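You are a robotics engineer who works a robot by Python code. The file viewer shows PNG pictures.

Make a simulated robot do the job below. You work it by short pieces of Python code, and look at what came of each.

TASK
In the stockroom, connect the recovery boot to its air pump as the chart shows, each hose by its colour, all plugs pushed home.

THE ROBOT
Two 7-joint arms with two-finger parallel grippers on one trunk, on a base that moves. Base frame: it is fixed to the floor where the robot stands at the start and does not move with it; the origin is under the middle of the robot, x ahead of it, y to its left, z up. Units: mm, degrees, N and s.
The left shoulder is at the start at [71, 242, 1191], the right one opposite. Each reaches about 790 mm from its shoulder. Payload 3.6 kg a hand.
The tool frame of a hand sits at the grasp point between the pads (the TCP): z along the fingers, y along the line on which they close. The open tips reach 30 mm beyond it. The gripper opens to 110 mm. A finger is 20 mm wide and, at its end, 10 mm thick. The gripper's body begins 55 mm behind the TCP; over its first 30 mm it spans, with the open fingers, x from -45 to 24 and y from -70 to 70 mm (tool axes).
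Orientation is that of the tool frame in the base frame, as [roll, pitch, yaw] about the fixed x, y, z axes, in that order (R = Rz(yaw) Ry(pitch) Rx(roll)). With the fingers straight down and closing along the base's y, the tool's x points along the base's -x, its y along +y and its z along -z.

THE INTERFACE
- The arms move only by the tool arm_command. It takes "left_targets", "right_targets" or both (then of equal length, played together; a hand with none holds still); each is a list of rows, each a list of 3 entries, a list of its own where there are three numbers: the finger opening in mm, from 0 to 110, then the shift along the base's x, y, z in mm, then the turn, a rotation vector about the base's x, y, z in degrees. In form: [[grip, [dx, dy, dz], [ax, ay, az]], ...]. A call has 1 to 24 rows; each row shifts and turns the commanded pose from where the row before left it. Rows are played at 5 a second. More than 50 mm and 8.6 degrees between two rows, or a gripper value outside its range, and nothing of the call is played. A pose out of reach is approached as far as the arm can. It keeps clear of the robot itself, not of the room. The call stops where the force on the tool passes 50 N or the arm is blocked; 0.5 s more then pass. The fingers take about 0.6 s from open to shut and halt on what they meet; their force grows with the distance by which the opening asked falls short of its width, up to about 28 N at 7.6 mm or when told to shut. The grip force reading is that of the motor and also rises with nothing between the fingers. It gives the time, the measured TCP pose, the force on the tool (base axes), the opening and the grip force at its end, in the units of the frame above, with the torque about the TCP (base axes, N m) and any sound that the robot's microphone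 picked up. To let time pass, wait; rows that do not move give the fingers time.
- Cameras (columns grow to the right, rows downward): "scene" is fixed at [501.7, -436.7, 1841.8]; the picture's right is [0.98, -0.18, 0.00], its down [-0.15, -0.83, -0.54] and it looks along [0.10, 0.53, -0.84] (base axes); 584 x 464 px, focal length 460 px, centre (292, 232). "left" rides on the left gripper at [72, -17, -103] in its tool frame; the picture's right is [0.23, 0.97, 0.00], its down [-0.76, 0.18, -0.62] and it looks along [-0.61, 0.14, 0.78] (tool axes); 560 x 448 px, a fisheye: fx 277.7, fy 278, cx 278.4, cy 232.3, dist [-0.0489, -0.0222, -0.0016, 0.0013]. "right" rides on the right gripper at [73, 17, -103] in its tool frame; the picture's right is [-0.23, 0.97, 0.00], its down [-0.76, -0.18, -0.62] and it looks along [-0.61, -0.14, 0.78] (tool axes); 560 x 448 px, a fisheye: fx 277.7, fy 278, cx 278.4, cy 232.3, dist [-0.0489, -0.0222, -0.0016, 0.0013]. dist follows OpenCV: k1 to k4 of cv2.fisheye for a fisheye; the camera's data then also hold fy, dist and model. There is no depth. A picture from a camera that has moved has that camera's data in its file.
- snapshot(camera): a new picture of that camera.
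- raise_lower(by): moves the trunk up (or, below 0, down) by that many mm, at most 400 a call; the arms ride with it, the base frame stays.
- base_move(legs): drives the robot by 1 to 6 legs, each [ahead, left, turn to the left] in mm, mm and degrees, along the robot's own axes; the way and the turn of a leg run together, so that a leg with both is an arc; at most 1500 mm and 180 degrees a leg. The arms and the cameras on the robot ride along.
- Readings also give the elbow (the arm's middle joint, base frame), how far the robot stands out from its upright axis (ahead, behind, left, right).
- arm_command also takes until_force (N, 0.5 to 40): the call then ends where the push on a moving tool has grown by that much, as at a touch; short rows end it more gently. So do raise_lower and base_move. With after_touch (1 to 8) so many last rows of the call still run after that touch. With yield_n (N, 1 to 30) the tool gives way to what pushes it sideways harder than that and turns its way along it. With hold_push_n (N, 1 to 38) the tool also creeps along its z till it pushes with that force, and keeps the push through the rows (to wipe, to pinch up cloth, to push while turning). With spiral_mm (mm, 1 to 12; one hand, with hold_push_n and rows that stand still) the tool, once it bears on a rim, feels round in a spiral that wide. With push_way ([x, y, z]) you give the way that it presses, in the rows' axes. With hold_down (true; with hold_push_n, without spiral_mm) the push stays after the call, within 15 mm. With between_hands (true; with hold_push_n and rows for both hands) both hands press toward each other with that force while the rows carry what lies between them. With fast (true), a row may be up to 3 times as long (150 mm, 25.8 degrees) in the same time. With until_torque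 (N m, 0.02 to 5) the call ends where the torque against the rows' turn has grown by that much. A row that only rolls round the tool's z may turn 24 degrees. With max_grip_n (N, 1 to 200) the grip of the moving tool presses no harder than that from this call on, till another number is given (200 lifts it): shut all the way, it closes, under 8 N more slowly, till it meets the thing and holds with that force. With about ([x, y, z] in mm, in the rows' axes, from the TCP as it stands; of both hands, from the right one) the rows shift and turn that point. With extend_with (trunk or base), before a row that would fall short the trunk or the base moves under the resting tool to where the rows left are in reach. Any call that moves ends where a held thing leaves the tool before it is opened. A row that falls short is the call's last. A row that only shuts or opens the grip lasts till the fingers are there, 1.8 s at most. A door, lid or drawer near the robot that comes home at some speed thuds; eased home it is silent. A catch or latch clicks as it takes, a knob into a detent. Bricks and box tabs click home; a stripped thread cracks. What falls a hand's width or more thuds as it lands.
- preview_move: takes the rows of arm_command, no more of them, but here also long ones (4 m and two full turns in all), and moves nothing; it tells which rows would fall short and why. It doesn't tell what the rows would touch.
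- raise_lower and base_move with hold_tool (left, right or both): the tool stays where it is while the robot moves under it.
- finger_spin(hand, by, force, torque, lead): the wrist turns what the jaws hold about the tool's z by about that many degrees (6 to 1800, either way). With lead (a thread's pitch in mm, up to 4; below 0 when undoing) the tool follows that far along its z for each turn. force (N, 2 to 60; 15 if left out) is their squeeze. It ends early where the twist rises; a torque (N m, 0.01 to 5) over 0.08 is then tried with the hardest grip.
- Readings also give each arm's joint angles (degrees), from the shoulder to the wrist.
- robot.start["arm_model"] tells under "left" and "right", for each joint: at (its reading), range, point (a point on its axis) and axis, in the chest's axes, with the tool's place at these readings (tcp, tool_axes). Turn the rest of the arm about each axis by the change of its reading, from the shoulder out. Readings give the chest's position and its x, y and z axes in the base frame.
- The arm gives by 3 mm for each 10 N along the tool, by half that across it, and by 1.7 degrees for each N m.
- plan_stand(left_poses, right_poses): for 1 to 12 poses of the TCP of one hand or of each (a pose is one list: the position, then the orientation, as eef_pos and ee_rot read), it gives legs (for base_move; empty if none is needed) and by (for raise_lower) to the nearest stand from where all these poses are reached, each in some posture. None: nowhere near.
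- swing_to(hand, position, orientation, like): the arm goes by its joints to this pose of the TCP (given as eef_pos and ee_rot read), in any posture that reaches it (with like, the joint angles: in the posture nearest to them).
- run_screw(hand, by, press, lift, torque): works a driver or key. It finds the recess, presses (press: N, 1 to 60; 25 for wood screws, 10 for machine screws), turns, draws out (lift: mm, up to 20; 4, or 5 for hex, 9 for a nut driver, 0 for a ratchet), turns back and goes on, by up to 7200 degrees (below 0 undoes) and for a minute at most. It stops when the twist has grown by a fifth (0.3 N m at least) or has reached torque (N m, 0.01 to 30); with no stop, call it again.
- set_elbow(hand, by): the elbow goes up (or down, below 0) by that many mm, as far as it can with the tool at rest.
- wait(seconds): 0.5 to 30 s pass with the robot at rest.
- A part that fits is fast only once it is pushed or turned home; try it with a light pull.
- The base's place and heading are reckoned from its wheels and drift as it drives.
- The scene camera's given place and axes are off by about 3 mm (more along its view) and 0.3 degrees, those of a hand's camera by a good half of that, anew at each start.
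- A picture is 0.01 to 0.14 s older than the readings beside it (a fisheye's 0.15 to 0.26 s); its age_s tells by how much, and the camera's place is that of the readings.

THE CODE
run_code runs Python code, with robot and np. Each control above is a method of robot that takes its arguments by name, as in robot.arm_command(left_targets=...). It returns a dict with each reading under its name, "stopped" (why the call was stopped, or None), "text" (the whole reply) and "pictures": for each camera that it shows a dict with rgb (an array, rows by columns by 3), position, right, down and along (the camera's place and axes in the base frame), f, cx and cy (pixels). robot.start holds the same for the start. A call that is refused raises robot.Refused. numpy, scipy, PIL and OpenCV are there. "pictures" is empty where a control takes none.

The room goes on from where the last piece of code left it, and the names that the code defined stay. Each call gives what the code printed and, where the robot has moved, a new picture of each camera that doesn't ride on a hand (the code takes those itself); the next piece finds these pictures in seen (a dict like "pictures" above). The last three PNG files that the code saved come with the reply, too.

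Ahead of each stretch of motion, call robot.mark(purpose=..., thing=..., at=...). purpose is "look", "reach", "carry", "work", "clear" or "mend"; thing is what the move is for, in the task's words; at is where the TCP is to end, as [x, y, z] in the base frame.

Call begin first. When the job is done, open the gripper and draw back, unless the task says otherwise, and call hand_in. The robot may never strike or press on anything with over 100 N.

Request:
begin()

```text
The code runs in /workdir/runs/start0.
t: 0.0
left_eef_pos: [367.5, 412.6, 1206.4]
left_ee_rot: [180.0, 0.0, 180.0]
left_force: [0.5, 0.1, -1.3]
left_wrist_torque: [-0.03, 0.02, -0.03]
left_grip_width: 110.0
left_gripper_force: 0.1
left_joint angles: [11.8, 128.7, 7.2, 108.2, 163.6, -106.0, 52.2]
left_elbow: [87.9, 480.7, 1388.6]
right_eef_pos: [346.5, 27.0, 1147.0]
right_ee_rot: [-180.0, -0.1, -180.0]
right_force: [0.4, 0.0, 0.1]
right_wrist_torque: [-0.02, -0.02, 0.0]
right_grip_width: 110.1
right_gripper_force: 0.1
right_joint angles: [122.9, 9.2, -86.9, 105.1, -100.0, 109.8, -118.8]
right_elbow: [355.1, -264.5, 1323.0]
trunk travel left (down, up): [-307.0, 456.0]
robot x, y, heading: [1.8, 1.4, -0.1]
stands out: [427.0, 270.0, 559.0, 316.0]
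chest position: [51.9, 0.9, 1193.1]
chest axes: [[0.9899, 0.0, -0.1418], [0.0, 1.0, -0.0002], [0.1418, 0.0002, 0.9899]]
at 0 s; pictures: scene
```

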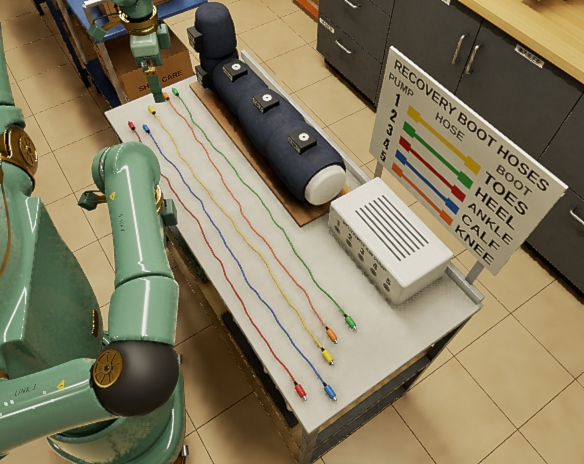

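```python
from PIL import Image
import cv2, json
print(robot.start.keys())
print(robot.start['text'] if 'text' in robot.start else '')
print(robot.start['arm_model'])
P={}
for c in ['scene','left','right']:
    r=robot.snapshot(camera=c)
    p=r['pictures'][c]; P[c]=p
    print(c,{k:v for k,v in p.items() if k!='rgb'})
    im=Image.fromarray(p['rgb']); im=im.resize((im.width*2,im.height*2),Image.LANCZOS); im.save(c+'.png')
```

```text
dict_keys(['stopped', 'text', 't', 'left_eef_pos', 'left_ee_rot', 'left_force', 'left_wrist_torque', 'left_grip_width', 'left_gripper_force', 'left_joint angles', 'left_elbow', 'right_eef_pos', 'right_ee_rot', 'right_force', 'right_wrist_torque', 'right_grip_width', 'right_gripper_force', 'right_joint angles', 'right_elbow', 'trunk travel left (down, up)', 'robot x, y, heading', 'stands out', 'chest position', 'chest axes', 'pictures', 'arm_model'])
t: 0.0
left_eef_pos: [367.5, 412.6, 1206.4]
left_ee_rot: [180.0, 0.0, 180.0]
left_force: [0.5, 0.1, -1.3]
left_wrist_torque: [-0.03, 0.02, -0.03]
left_grip_width: 110.0
left_gripper_force: 0.1
left_joint angles: [11.8, 128.7, 7.2, 108.2, 163.6, -106.0, 52.2]
left_elbow: [87.9, 480.7, 1388.6]
right_eef_pos: [346.5, 27.0, 1147.0]
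right_ee_rot: [-180.0, -0.1, -180.0]
right_force: [0.4, 0.0, 0.1]
right_wrist_torque: [-0.02, -0.02, 0.0]
right_grip_width: 110.1
right_gripper_force: 0.1
right_joint angles: [122.9, 9.2, -86.9, 105.1, -100.0, 109.8, -118.8]
right_elbow: [355.1, -264.5, 1323.0]
trunk travel left (down, up): [-307.0, 456.0]
robot x, y, heading: [1.8, 1.4, -0.1]
stands out: [427.0, 270.0, 559.0, 316.0]
chest position: [51.9, 0.9, 1193.1]
chest axes: [[0.9899, 0.0, -0.1418], [0.0, 1.0, -0.0002], [0.1418, 0.0002, 0.9899]]
{'left': {'at': [11.77, 128.68, 7.18, 108.23, 163.61, -106.03, 52.19], 'range': [[-66.0, 170.0], [-23.0, 147.0], [-147.0, 147.0], [2.0, 144.0], [-164.0, 164.0], [-164.0, 164.0], [-172.0, 172.0]], 'point': [[19.4, 173.5, 0.2], [19.4, 241.5, 0.3], [7.5, 314.5, 57.5], [7.3, 482.7, 199.9], [99.4, 474.3, 228.0], [284.2, 411.9, 246.0], [292.0, 412.0, 191.6]], 'axis': [[0.0, -1.0, -0.0002], [0.9789, 0.0, 0.2045], [0.1278, -0.7806, -0.6119], [0.2807, 0.6202, -0.7325], [-0.9435, 0.3184, -0.0919], [-0.7481, -0.5311, 0.3977], [-0.1422, -0.0002, 0.9898]], 'slides': [False, False, False, False, False, False, False], 'tcp': [311.2, 412.0, 57.9], 'tool_axes': [[-0.9898, -0.0003, -0.1422], [-0.0003, 1.0, 0.0002], [0.1422, 0.0002, -0.9898]]}, 'right': {'at': [122.85, 9.23, -86.9, 105.14, -100.02, 109.83, -118.84], 'range': [[-66.0, 170.0], [-23.0, 147.0], [-147.0, 147.0], [2.0, 144.0], [-164.0, 164.0], [-164.0, 164.0], [-172.0, 172.0]], 'point': [[19.4, -173.9, 0.2], [19.4, -241.9, 0.2], [97.0, -257.0, 50.3], [281.1, -263.3, 171.2], [294.7, -168.7, 186.2], [272.2, 25.8, 183.8], [279.9, 25.8, 129.4]], 'axis': [[0.0, -1.0, -0.0002], [0.5428, 0.0002, -0.8398], [0.829, -0.1605, 0.5358], [-0.5493, -0.0535, 0.8339], [-0.115, 0.9933, -0.012], [-0.6805, 0.4175, -0.6022], [0.1412, 0.0002, -0.99]], 'slides':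 [False, False, False, False, False, False, False], 'tcp': [299.0, 25.8, -4.3], 'tool_axes': [[-0.99, -0.0005, -0.1412], [-0.0005, 1.0, 0.0001], [0.1412, 0.0002, -0.99]]}}
scene {'position': array([ 501.7, -436.7, 1841.8]), 'right': array([ 0.9835, -0.1808,  0.    ]), 'down': array([-0.1526, -0.8299, -0.5366]), 'along': array([ 0.097 ,  0.5278, -0.8438]), 'f': 460.2, 'cx': 292.0, 'cy': 232.0, 'age_s': 0.055}
left {'position': array([ 296. ,  395.5, 1309.7]), 'right': array([-0.2268,  0.974 , -0.0013]), 'down': array([0.7621, 0.1782, 0.6225]), 'along': array([ 0.6064,  0.1401, -0.7826]), 'f': 277.7, 'cx': 278.4, 'cy': 232.3, 'fy': 278.0, 'dist': array([-0.0489, -0.0222, -0.0016,  0.0013]), 'model': 'fisheye', 'age_s': 0.194}
right {'position': array([ 275.6,   41.9, 1250.5]), 'right': array([2.267e-01, 9.740e-01, 3.000e-04]), 'down': array([ 0.7619, -0.1775,  0.6229]), 'along': array([ 0.6067, -0.141 , -0.7824]), 'f': 277.7, 'cx': 278.4, 'cy': 232.3, 'fy': 278.0, 'dist': array([-0.0489, -0.0222, -0.0016,  0.0013]), 'model': 'fisheye', 'age_s': 0.229}
at 0 s; pictures: scene.png, left.png, right.png
```

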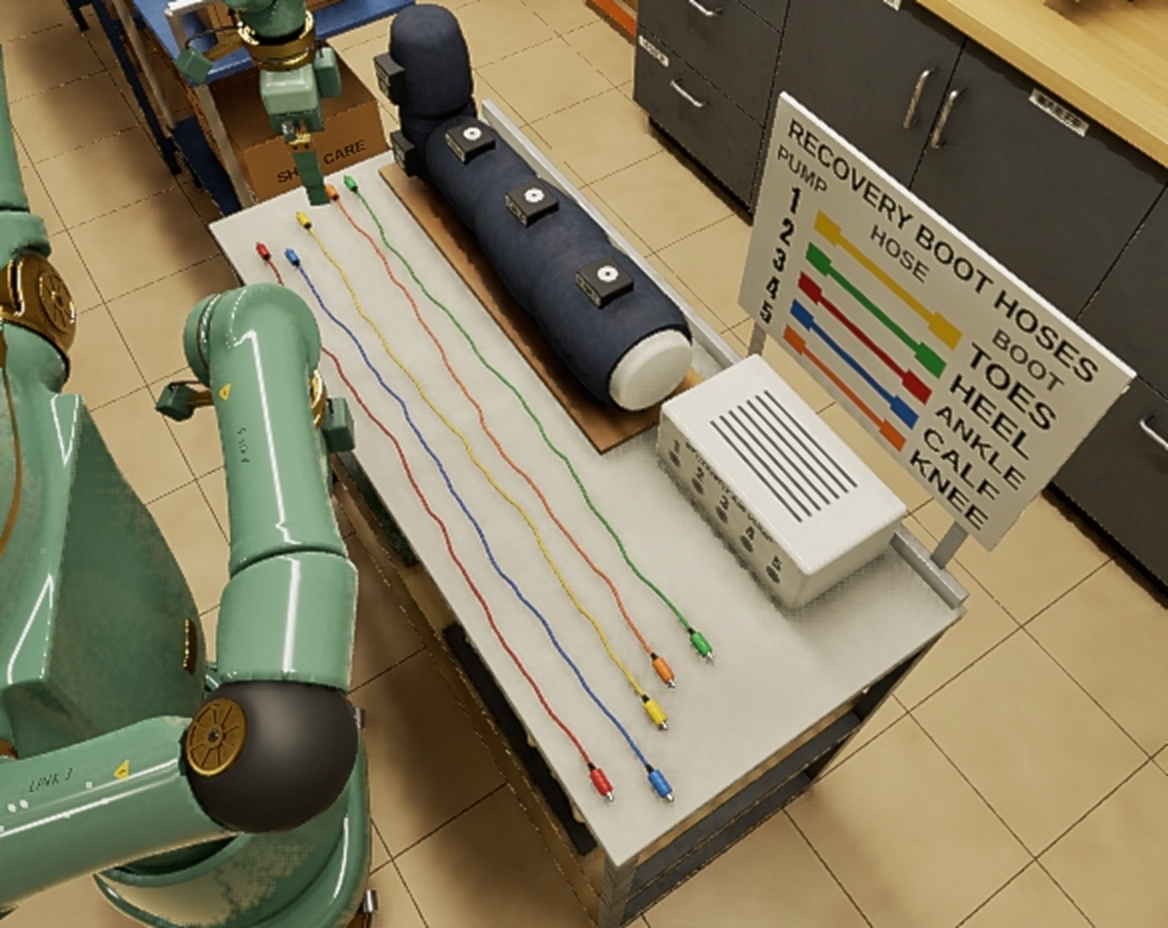

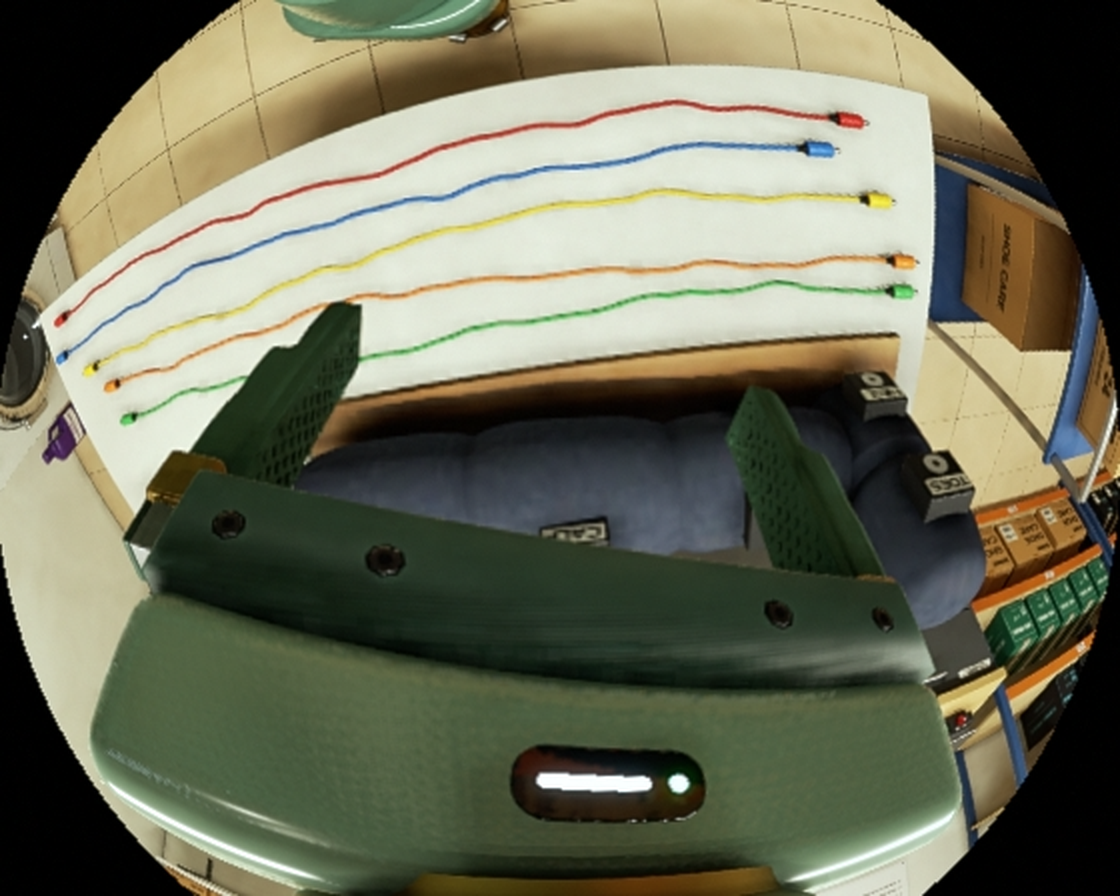

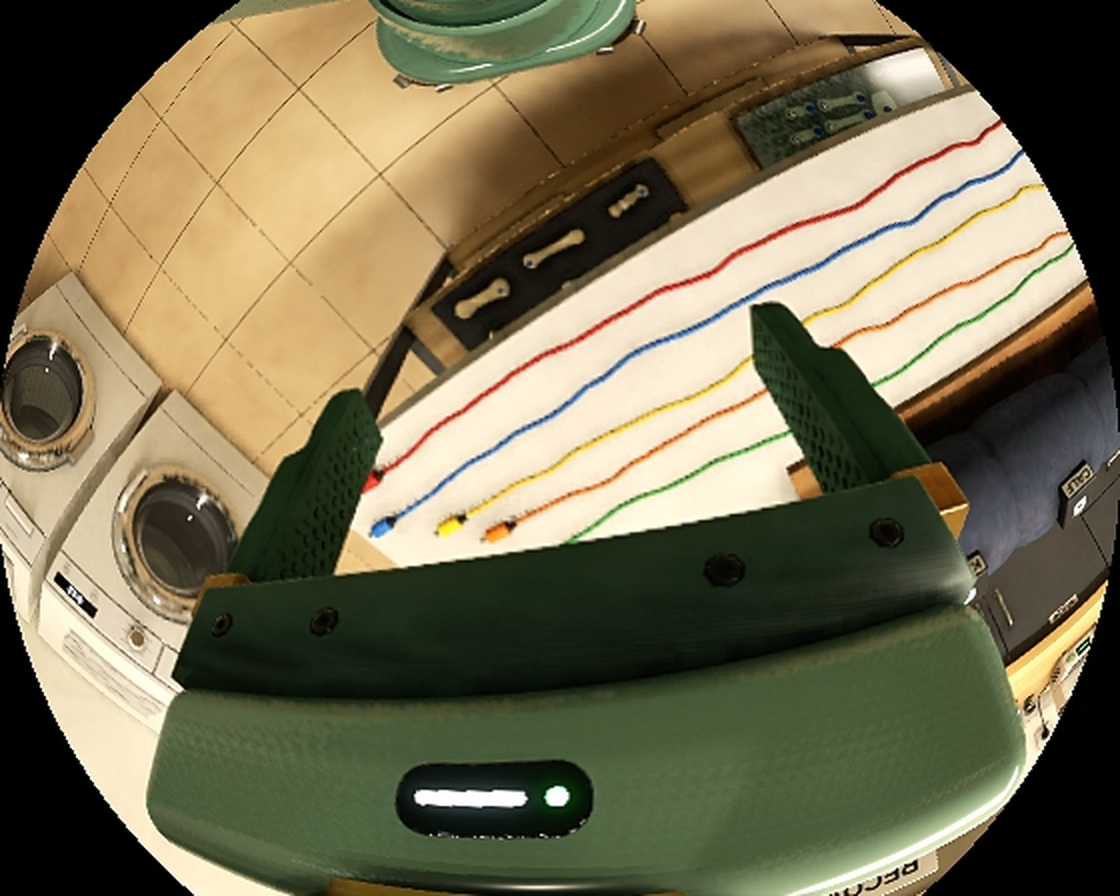

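```python
def ray(p,u,v):
    if p.get('model')=='fisheye':
        K=np.array([[p['f'],0,p['cx']],[0,p['fy'],p['cy']],[0,0,1.]])
        xd=(u-p['cx'])/p['f']; yd=(v-p['cy'])/p['fy']; td=np.hypot(xd,yd)
        k=p['dist']; t=td
        for _ in range(30):
            f=t*(1+k[0]*t**2+k[1]*t**4+k[2]*t**6+k[3]*t**8)-td
            df=1+3*k[0]*t**2+5*k[1]*t**4+7*k[2]*t**6+9*k[3]*t**8
            t-=f/df
        s=np.sin(t)/max(td,1e-9)
        d=np.array([xd*s,yd*s,np.cos(t)])
    else:
        d=np.array([(u-p['cx'])/p['f'],(v-p['cy'])/p['f'],1.])
    w=d[0]*p['right']+d[1]*p['down']+d[2]*p['along']
    return np.array(p['position'],float), w/np.linalg.norm(w)
def proj(p,X):
    d=np.array(X,float)-p['position']
    x,y,z=d@p['right'],d@p['down'],d@p['along']
    if p.get('model')=='fisheye':
        r=np.hypot(x,y); t=np.arctan2(r,z); k=p['dist']
        td=t*(1+k[0]*t**2+k[1]*t**4+k[2]*t**6+k[3]*t**8)
        return np.array([p['cx']+p['f']*td*x/max(r,1e-9),p['cy']+p['fy']*td*y/max(r,1e-9)])
    return np.array([p['cx']+p['f']*x/z,p['cy']+p['f']*y/z])
def tri(*obs):
    A=np.zeros((3,3));b=np.zeros(3);R=[]
    for p,u,v in obs:
        o,d=ray(p,u,v);M=np.eye(3)-np.outer(d,d);A+=M;b+=M@o;R.append((o,M))
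    X=np.linalg.solve(A,b)
    return X,[round(float(np.linalg.norm(M@(X-o))),1) for o,M in R]
def onz(p,u,v,z):
    o,d=ray(p,u,v); return o+d*(z-o[2])/d[2]
def onplane(p,u,v,p0,n):
    o,d=ray(p,u,v); return o+d*((np.array(p0)-o)@n)/(d@n)
from PIL import ImageDraw
def crop(p,box,s,name,pts=None,grid=10):
    x0,y0,x1,y1=box
    im=Image.fromarray(p['rgb']).crop(box).resize((int((x1-x0)*s),int((y1-y0)*s)),Image.BICUBIC)
    d=ImageDraw.Draw(im)
    if grid:
        for x in range((x0//grid+1)*grid,x1,grid):
            X=(x-x0+.5)*s; d.line([X,0,X,6],fill=(255,0,255)); 
            if x%(2*grid)==0:d.text((X+2,6),str(x),fill=(255,0,255))
        for y in range((y0//grid+1)*grid,y1,grid):
            Y=(y-y0+.5)*s; d.line([0,Y,6,Y],fill=(255,0,255)); 
            if y%(2*grid)==0:d.text((8,Y-4),str(y),fill=(255,0,255))
    if pts is not None:
        for X in pts:
            uv=proj(p,X) if len(X)==3 else X
            a,b=(uv[0]-x0+.5)*s,(uv[1]-y0+.5)*s
            d.line([a-4,b,a+4,b],fill=(0,255,255));d.line([a,b-4,a,b+4],fill=(0,255,255))
    if name: im.save(name)
    return im
np.set_printoptions(precision=1,suppress=True)
crop(P['scene'],(310,160,470,320),7,'a.png')
crop(P['scene'],(100,0,350,200),5,'b.png')
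crop(P['scene'],(360,35,584,290),4,'c.png')
```

```text
at 0 s; pictures: a.png, b.png, c.png
```

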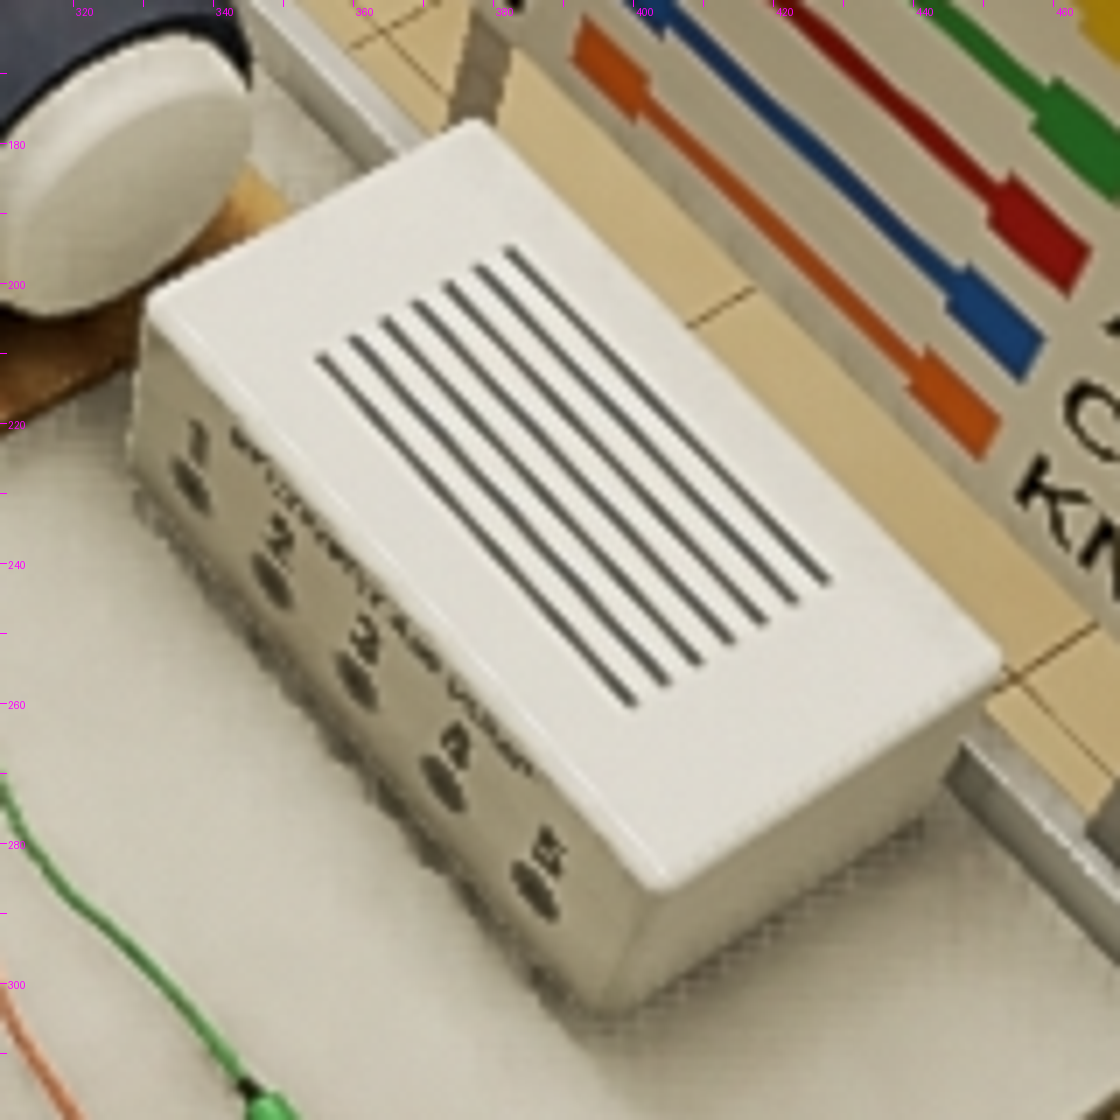

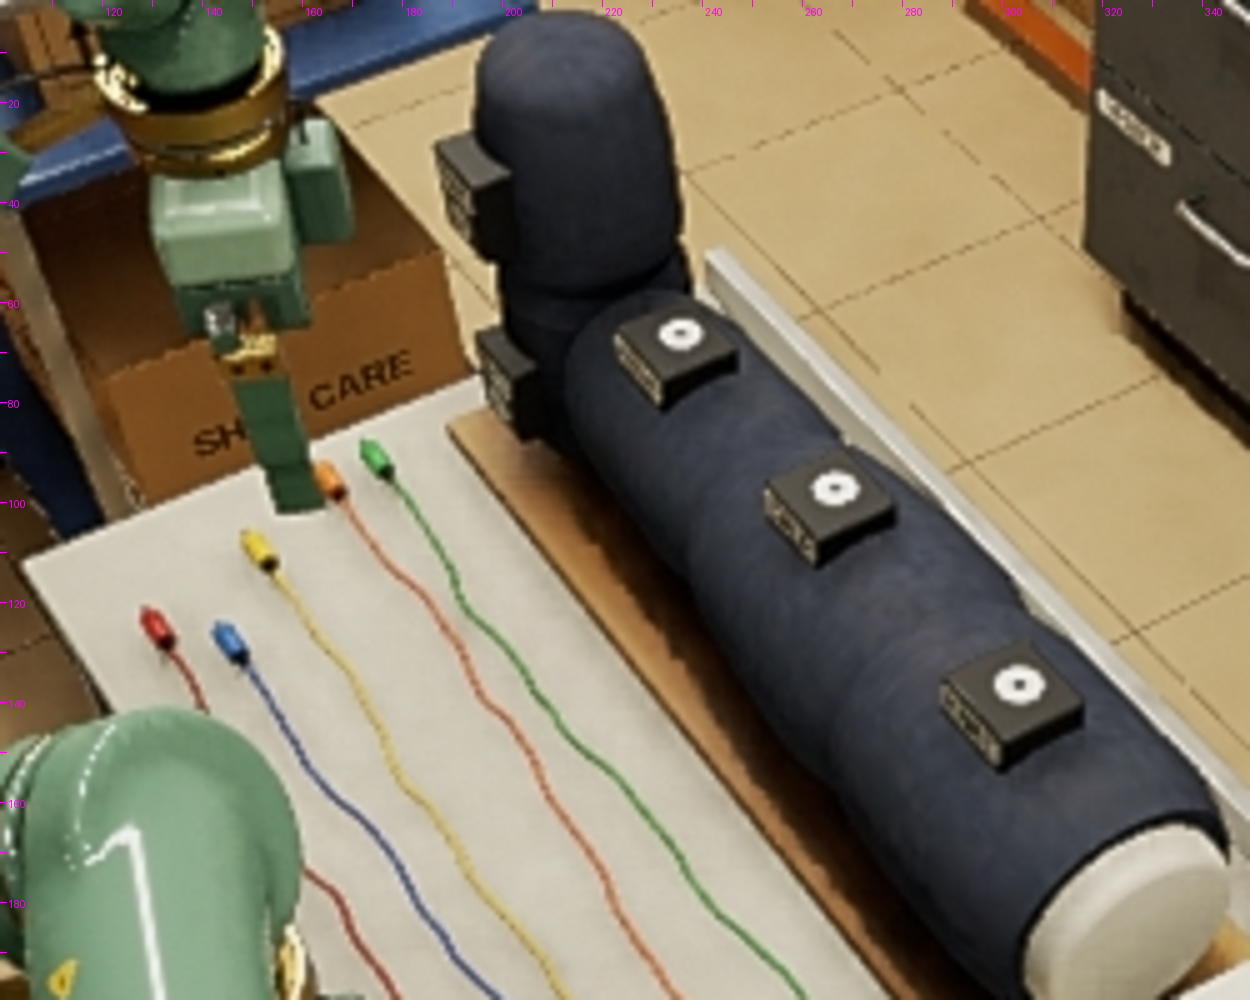

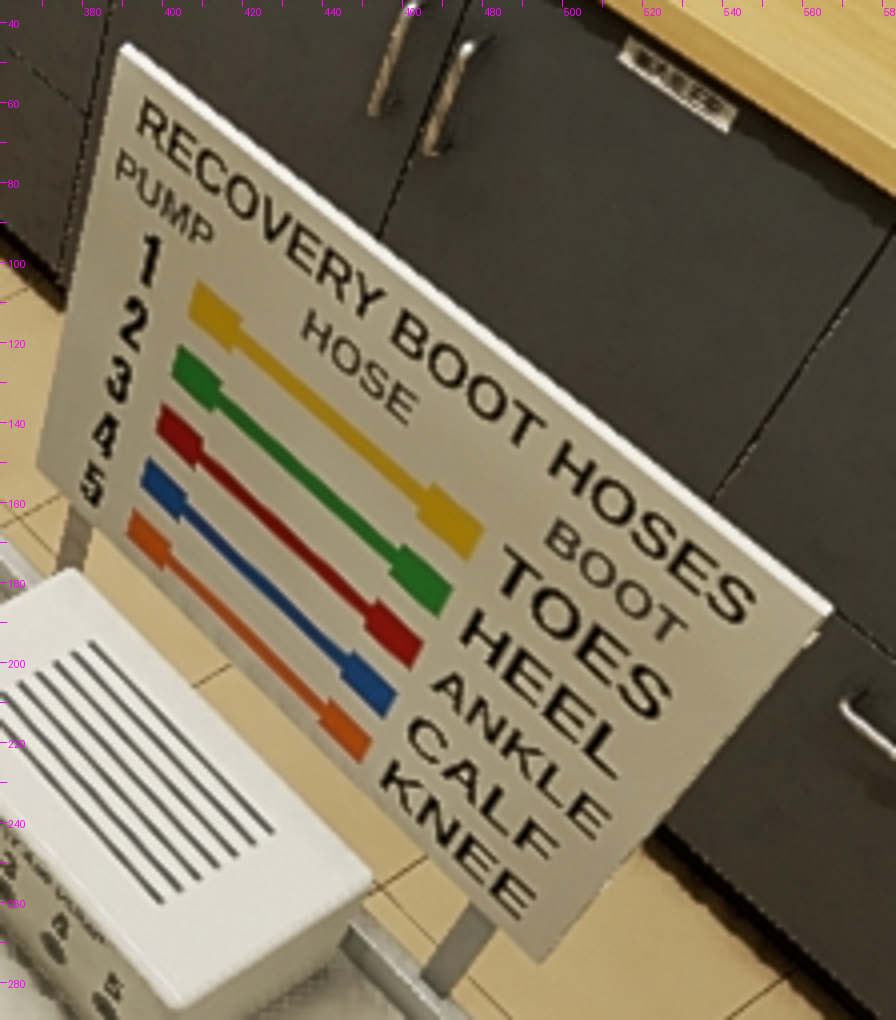

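```python
crop(P['left'],(380,30,520,280),5,'a.png')
crop(P['scene'],(280,295,380,415),9,'b.png')
crop(P['right'],(160,200,320,290),7,'c.png')
```

```text
at 0 s; pictures: a.png, b.png, c.png
```

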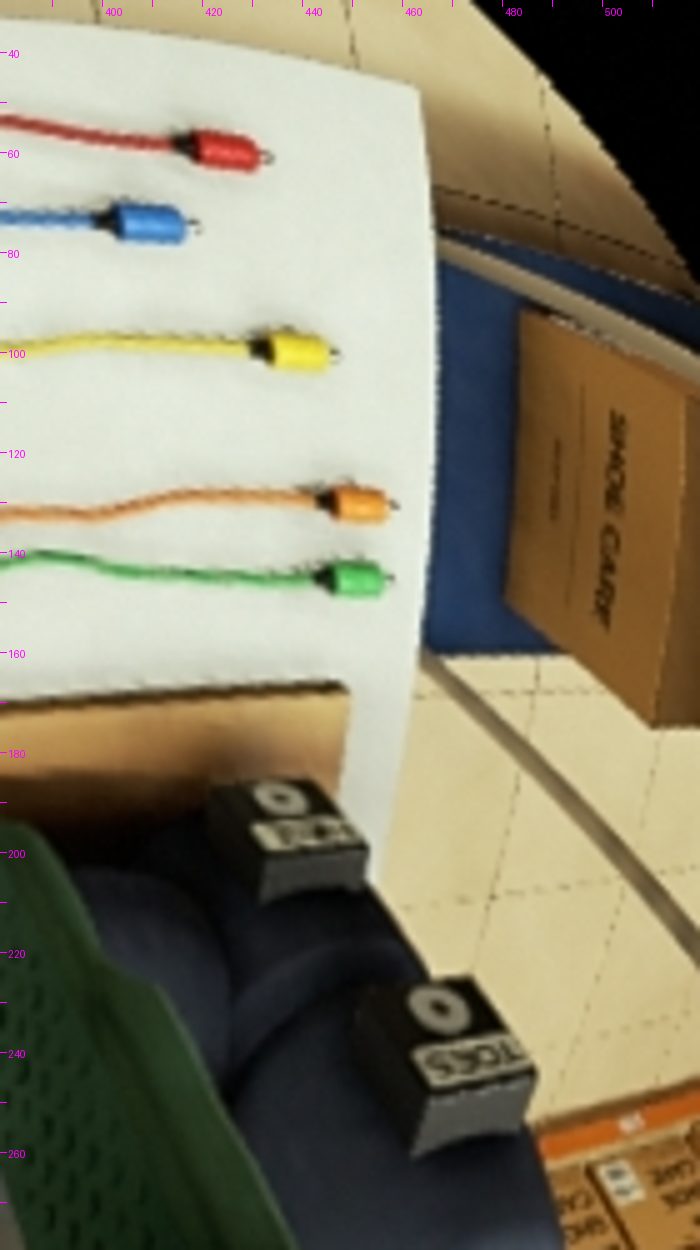

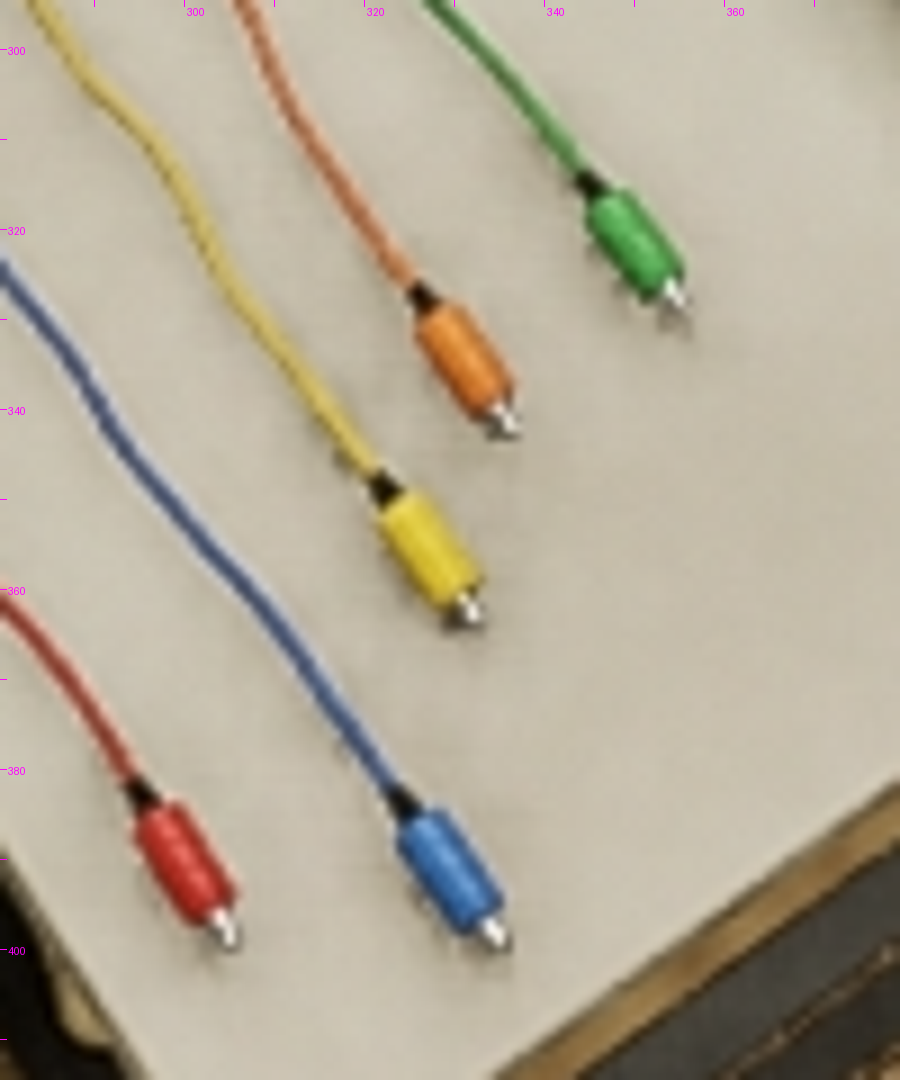

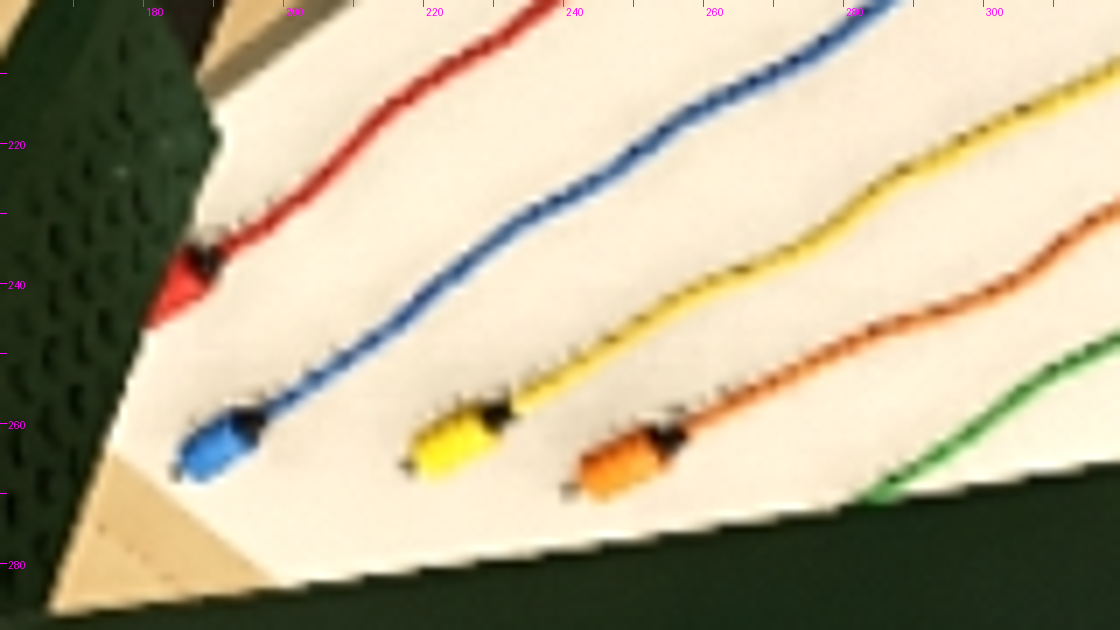

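```python
S,L,R=P['scene'],P['left'],P['right']
def cb(box,s,a,b): return (box[0]+a/s-.5, box[1]+b/s-.5)
bs=(100,0);bl=(380,30)
far={'red':((156,627),(226,151)),'blue':((230,640),(150,222)),'yellow':((258,548),(300,352)),'orange':((330,480),(360,504)),'green':((376,457),(357,580))}
FAR={}
for k,(a,b) in far.items():
    X,e=tri((S,*cb(bs,5,*a)),(L,*cb(bl,5,*b)));FAR[k]=X;print('far',k,X,e)
near={'blue':((450,872),(213,449)),'yellow':((430,551),(450,441)),'orange':((465,361),(617,465))}
for k,(a,b) in near.items():
    X,e=tri((S,*cb((280,295),9,*a)),(R,*cb((160,200),7,*b)));print('near',k,X,e)
print('table corner',tri((S,*cb(bs,5,24,563)),(L,*cb(bl,5,419,91))))
print('board corner',tri((S,*cb(bs,5,447,428)),(L,*cb(bl,5,348,686))))
print('toes',tri((S,*cb(bs,5,463,208)),(L,*cb(bl,5,437,1007))))
print('heel',tri((S,*cb(bs,5,502,393)),(L,*cb(bl,5,282,798))))
print('calf',tri((S,*cb(bs,5,835,488)),(R,1080/2-.5,506/2-.5)))
```

```text
far red [215.  634.5 860.3] [3.0, 3.0]
far blue [258.  612.3 863.8] [2.2, 2.2]
far yellow [276.2 686.9 865.2] [2.7, 2.7]
far orange [321.  737.2 867.7] [2.1, 2.1]
far green [350.3 746.8 872.8] [1.7, 1.7]
near blue [ 618.1 -223.6  862.1] [2.4, 2.4]
near yellow [ 629.9 -150.5  862. ] [2.9, 2.9]
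near orange [ 649.  -106.   862.1] [2.7, 2.7]
table corner (array([128.8, 726.3, 839.9]), [3.1, 3.1])
board corner (array([394.4, 768.9, 869.7]), [1.0, 1.0])
toes (array([ 433.4,  715.9, 1051.4]), [4.0, 4.0])
heel (array([433.5, 717.9, 927.9]), [2.2, 2.2])
calf (array([ 604.8,  479.5, 1034.6]), [1.6, 1.6])
at 0 s; pictures: none, as the robot has not moved
```

```python
zt=853
for nm,(a,b) in {'c_far_front':(104.3,112.2),'c_near_front':(308.5,431.5),'c_near_back':(482.5,305)}.items(): print(nm,onz(S,a,b,zt))
print('board',onz(S,189,85.3,zt+6),onz(S,300.5,225.5,zt+6))
nearS={'red':(186,865),'blue':(450,872),'yellow':(430,551),'orange':(465,361),'green':(635,246)}
NEAR={k:onz(S,*cb((280,295),9,*v),862) for k,v in nearS.items()}
print(NEAR)
print({k:onz(S,*cb(bs,5,*v[0]),862) for k,v in far.items()})
print({k:onz(L,*cb(bl,5,*v[1]),862) for k,v in far.items()})
# pump
bp=(310,160)
b1=onz(S,*cb(bp,7,128,465),zt);b2=onz(S,*cb(bp,7,597,1015),zt)
print('pump bottom',b1,b2,np.linalg.norm(b1-b2))
for z in (930,940,950,960,970):
    print(z,[onz(S,*cb(bp,7,*q),z) for q in [(145,305),(660,892),(1003,660),(475,115)]])
def projN(p,X):
    d=X-p['position'];x,y,z=d@p['right'],d@p['down'],d@p['along']
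    if p.get('model')=='fisheye':
        r=np.hypot(x,y); t=np.arctan2(r,z); k=p['dist']
        td=t*(1+k[0]*t**2+k[1]*t**4+k[2]*t**6+k[3]*t**8)
        return p['cx']+p['f']*td*x/np.maximum(r,1e-9),p['cy']+p['fy']*td*y/np.maximum(r,1e-9)
    return p['cx']+p['f']*x/z,p['cy']+p['f']*y/z
def ortho(p,c,ex,ey,w,h,s,name=None):
    # picture of plane through c, ex to right, ey down, s px/mm
    a=(np.arange(int(w*s))-w*s/2+.5)/s;b=(np.arange(int(h*s))-h*s/2+.5)/s
    A,B=np.meshgrid(a,b);X=np.array(c)+A[...,None]*np.array(ex)+B[...,None]*np.array(ey)
    u,v=projN(p,X)
    im=Image.fromarray(cv2.remap(p['rgb'],u.astype('f4'),v.astype('f4'),cv2.INTER_CUBIC))
    if name: im.save(name)
    return im
ortho(S,[500,250,zt],[0,-1,0],[-1,0,0],1400,1100,.9,'a.png')
```

```text
c_far_front [130.4 711.5 853. ]
c_near_front [ 562.4 -288.3  853. ]
c_near_back [1012.6  -94.7  853. ]
board [392.9 779.9 859. ] [639.6 193.5 859. ]
{'red': array([ 560.6, -209.5,  862. ]), 'blue': array([ 620., -222.,  862.]), 'yellow': array([ 632. , -148.3,  862. ]), 'orange': array([ 650.9, -103.8,  862. ]), 'green': array([699.3, -82.4, 862. ])}
{'red': array([212.5, 632.2, 862. ]), 'blue': array([255.5, 613.5, 862. ]), 'yellow': array([273.2, 689. , 862. ]), 'orange': array([318.4, 742. , 862. ]), 'green': array([347.5, 758.1, 862. ])}
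{'red': array([218.3, 634.1, 862. ]), 'blue': array([259.9, 613.8, 862. ]), 'yellow': array([278.5, 690.3, 862. ]), 'orange': array([323. , 743.2, 862. ]), 'green': array([353., 757., 862.])}
pump bottom [709.1 183.4 853. ] [813.4 -56.8 853. ] 261.81855534854765
930 [array([713.6, 199.2, 930. ]), array([820.8, -50.2, 930. ]), array([956.3,   9.5, 930. ]), array([850.8, 260.7, 930. ])]
940 [array([711.3, 192.2, 940. ]), array([817.3, -54.4, 940. ]), array([951.3,   4.6, 940. ]), array([846.9, 253.1, 940. ])]
950 [array([709. , 185.3, 950. ]), array([813.8, -58.7, 950. ]), array([946.4,  -0.3, 950. ]), array([843.1, 245.4, 950. ])]
960 [array([706.6, 178.3, 960. ]), array([810.3, -62.9, 960. ]), array([941.4,  -5.2, 960. ]), array([839.3, 237.8, 960. ])]
970 [array([704.3, 171.3, 970. ]), array([806.8, -67.2, 970. ]), array([936.4, -10.1, 970. ]), array([835.5, 230.1, 970. ])]
at 0 s; pictures: a.png
```

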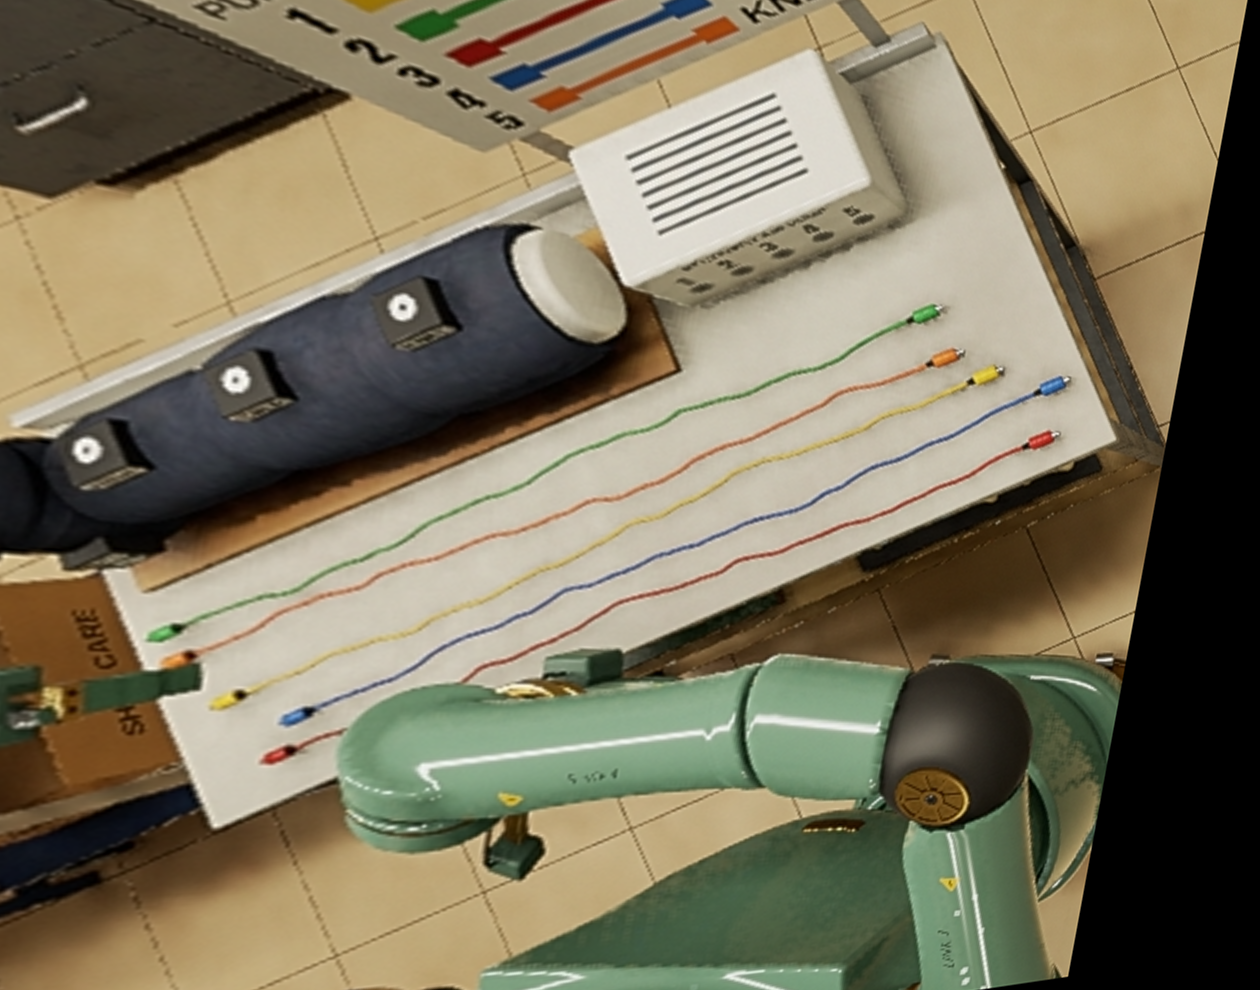

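```python
from scipy.spatial.transform import Rotation as Rot, Slerp
th=np.radians(23.35)
U=np.array([np.cos(th),np.sin(th),0]);V=np.array([-np.sin(th),np.cos(th),0]);Z=np.array([0,0,1.])
TM=np.array([U,V,Z])
def T(X): return TM@np.array(X,float)
def W(u,v,z): return TM.T@np.array([u,v,z],float)
for k in FAR: print(k,T(NEAR[k]),T(onz(L,*cb(bl,5,*far[k][1]),862)))
for i,q in enumerate([(191,485),(272,581),(356,680),(443,783),(535,891)]):
    print(i+1,T(onplane(S,*cb(bp,7,*q),W(724,0,0),U)))
for k,q in {'ankle':(680,332),'calf':(835,488),'knee':(1019,685)}.items():
    print(k,T(onplane(S,*cb(bs,5,*q),W(745,0,0),U)),T(onz(S,*cb(bs,5,*q),1034)))
print('foot top',T(onplane(S,*cb(bs,5,555,45),W(745,0,0),U)))
print('chart',T(onplane(S,*cb((360,35),4,125,45),W(885,0,0),U)),T(onplane(S,*cb((360,35),4,833,607),W(885,0,0),U)))
AM=robot.start['arm_model']
def fk(h,q,full=False):
    m=AM[h];Rm=np.eye(3);t=np.zeros(3);ax=[];pt=[]
    for i in range(7):
        a=np.array(m['axis'][i]);a=a/np.linalg.norm(a);p=np.array(m['point'][i])
        ax.append(Rm@a);pt.append(Rm@p+t)
        r=Rot.from_rotvec(a*np.radians(q[i]-m['at'][i])).as_matrix()
        t=Rm@(p-r@p)+t;Rm=Rm@r
    pos=Rm@np.array(m['tcp'])+t;Rt=Rm@np.array(m['tool_axes']).T
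    return (pos,Rt,np.array(ax),np.array(pt)) if full else (pos,Rt)
print(fk('left',AM['left']['at']), fk('left',[0]*7,True)[2:] )
print(fk('right',[0]*7,True))
crop(L,(100,130,220,250),8,'a.png');crop(R,(350,130,470,260),8,'b.png');crop(S,(70,0,200,120),8,'c.png')
```

```text
red [ 431.7 -414.5  862. ] [451.7 495.7 862. ]
blue [ 481.2 -449.5  862. ] [481.9 460.5 862. ]
yellow [ 521.4 -386.6  862. ] [529.3 523.4 862. ]
orange [ 556.4 -353.2  862. ] [591.1 554.3 862. ]
green [ 609.4 -352.8  862. ] [624.1 555.1 862. ]
1 [ 724.  -146.7  883. ]
2 [ 724.  -193.9  882.1]
3 [ 724.  -241.   881.6]
4 [ 724.  -288.1  880.7]
5 [ 724.  -335.9  880.4]
ankle [ 745.  361. 1028.] [ 741.6  353.9 1034. ]
calf [ 745.   201.5 1035.8] [ 746.   203.4 1034. ]
knee [ 745.    35.9 1036.3] [ 746.3   37.7 1034. ]
foot top [ 745.   469.2 1137.5]
chart [ 885.   -52.2 1280. ] [ 885.  -470.2 1281.6]
(array([311.2, 412. ,  57.9]), array([[-1. , -0. ,  0.1],
       [-0. ,  1. ,  0. ],
       [-0.1,  0. , -1. ]])) (array([[ 0. , -1. , -0. ],
       [ 1. ,  0. ,  0. ],
       [-0. , -0. ,  1. ],
       [ 0. , -1. , -0. ],
       [-0. , -0. ,  1. ],
       [-0. , -0.9,  0.5],
       [-0. , -0. ,  1. ]]), array([[  19.4,  173.5,    0.2],
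       [  19.4,  241.5,    0.3],
       [  19.5,  241.5,  -93.2],
       [  48.8,  241.6, -311.6],
       [  19.7,  241.5, -403.8],
       [  19.8,  241.5, -599.7],
       [  19.7,  241.6, -654.6]]))
(array([  19.8, -241.9, -789.8]), array([[-1., -0.,  0.],
       [-0.,  1.,  0.],
       [-0.,  0., -1.]]), array([[ 0. , -1. , -0. ],
       [-1. ,  0. , -0. ],
       [ 0. ,  0. , -1. ],
       [ 0. , -1. , -0. ],
       [ 0. ,  0. , -1. ],
       [ 0. , -0.9, -0.5],
       [ 0. ,  0. , -1. ]]), array([[  19.4, -173.9,    0.2],
       [  19.4, -241.9,    0.2],
       [  19.4, -242. ,  -93.4],
       [  48.7, -241.9, -311.8],
       [  19.5, -241.9, -404. ],
       [  19.6, -241.9, -599.8],
       [  19.7, -241.9, -654.8]]))
at 0 s; pictures: a.png, b.png, c.png
```

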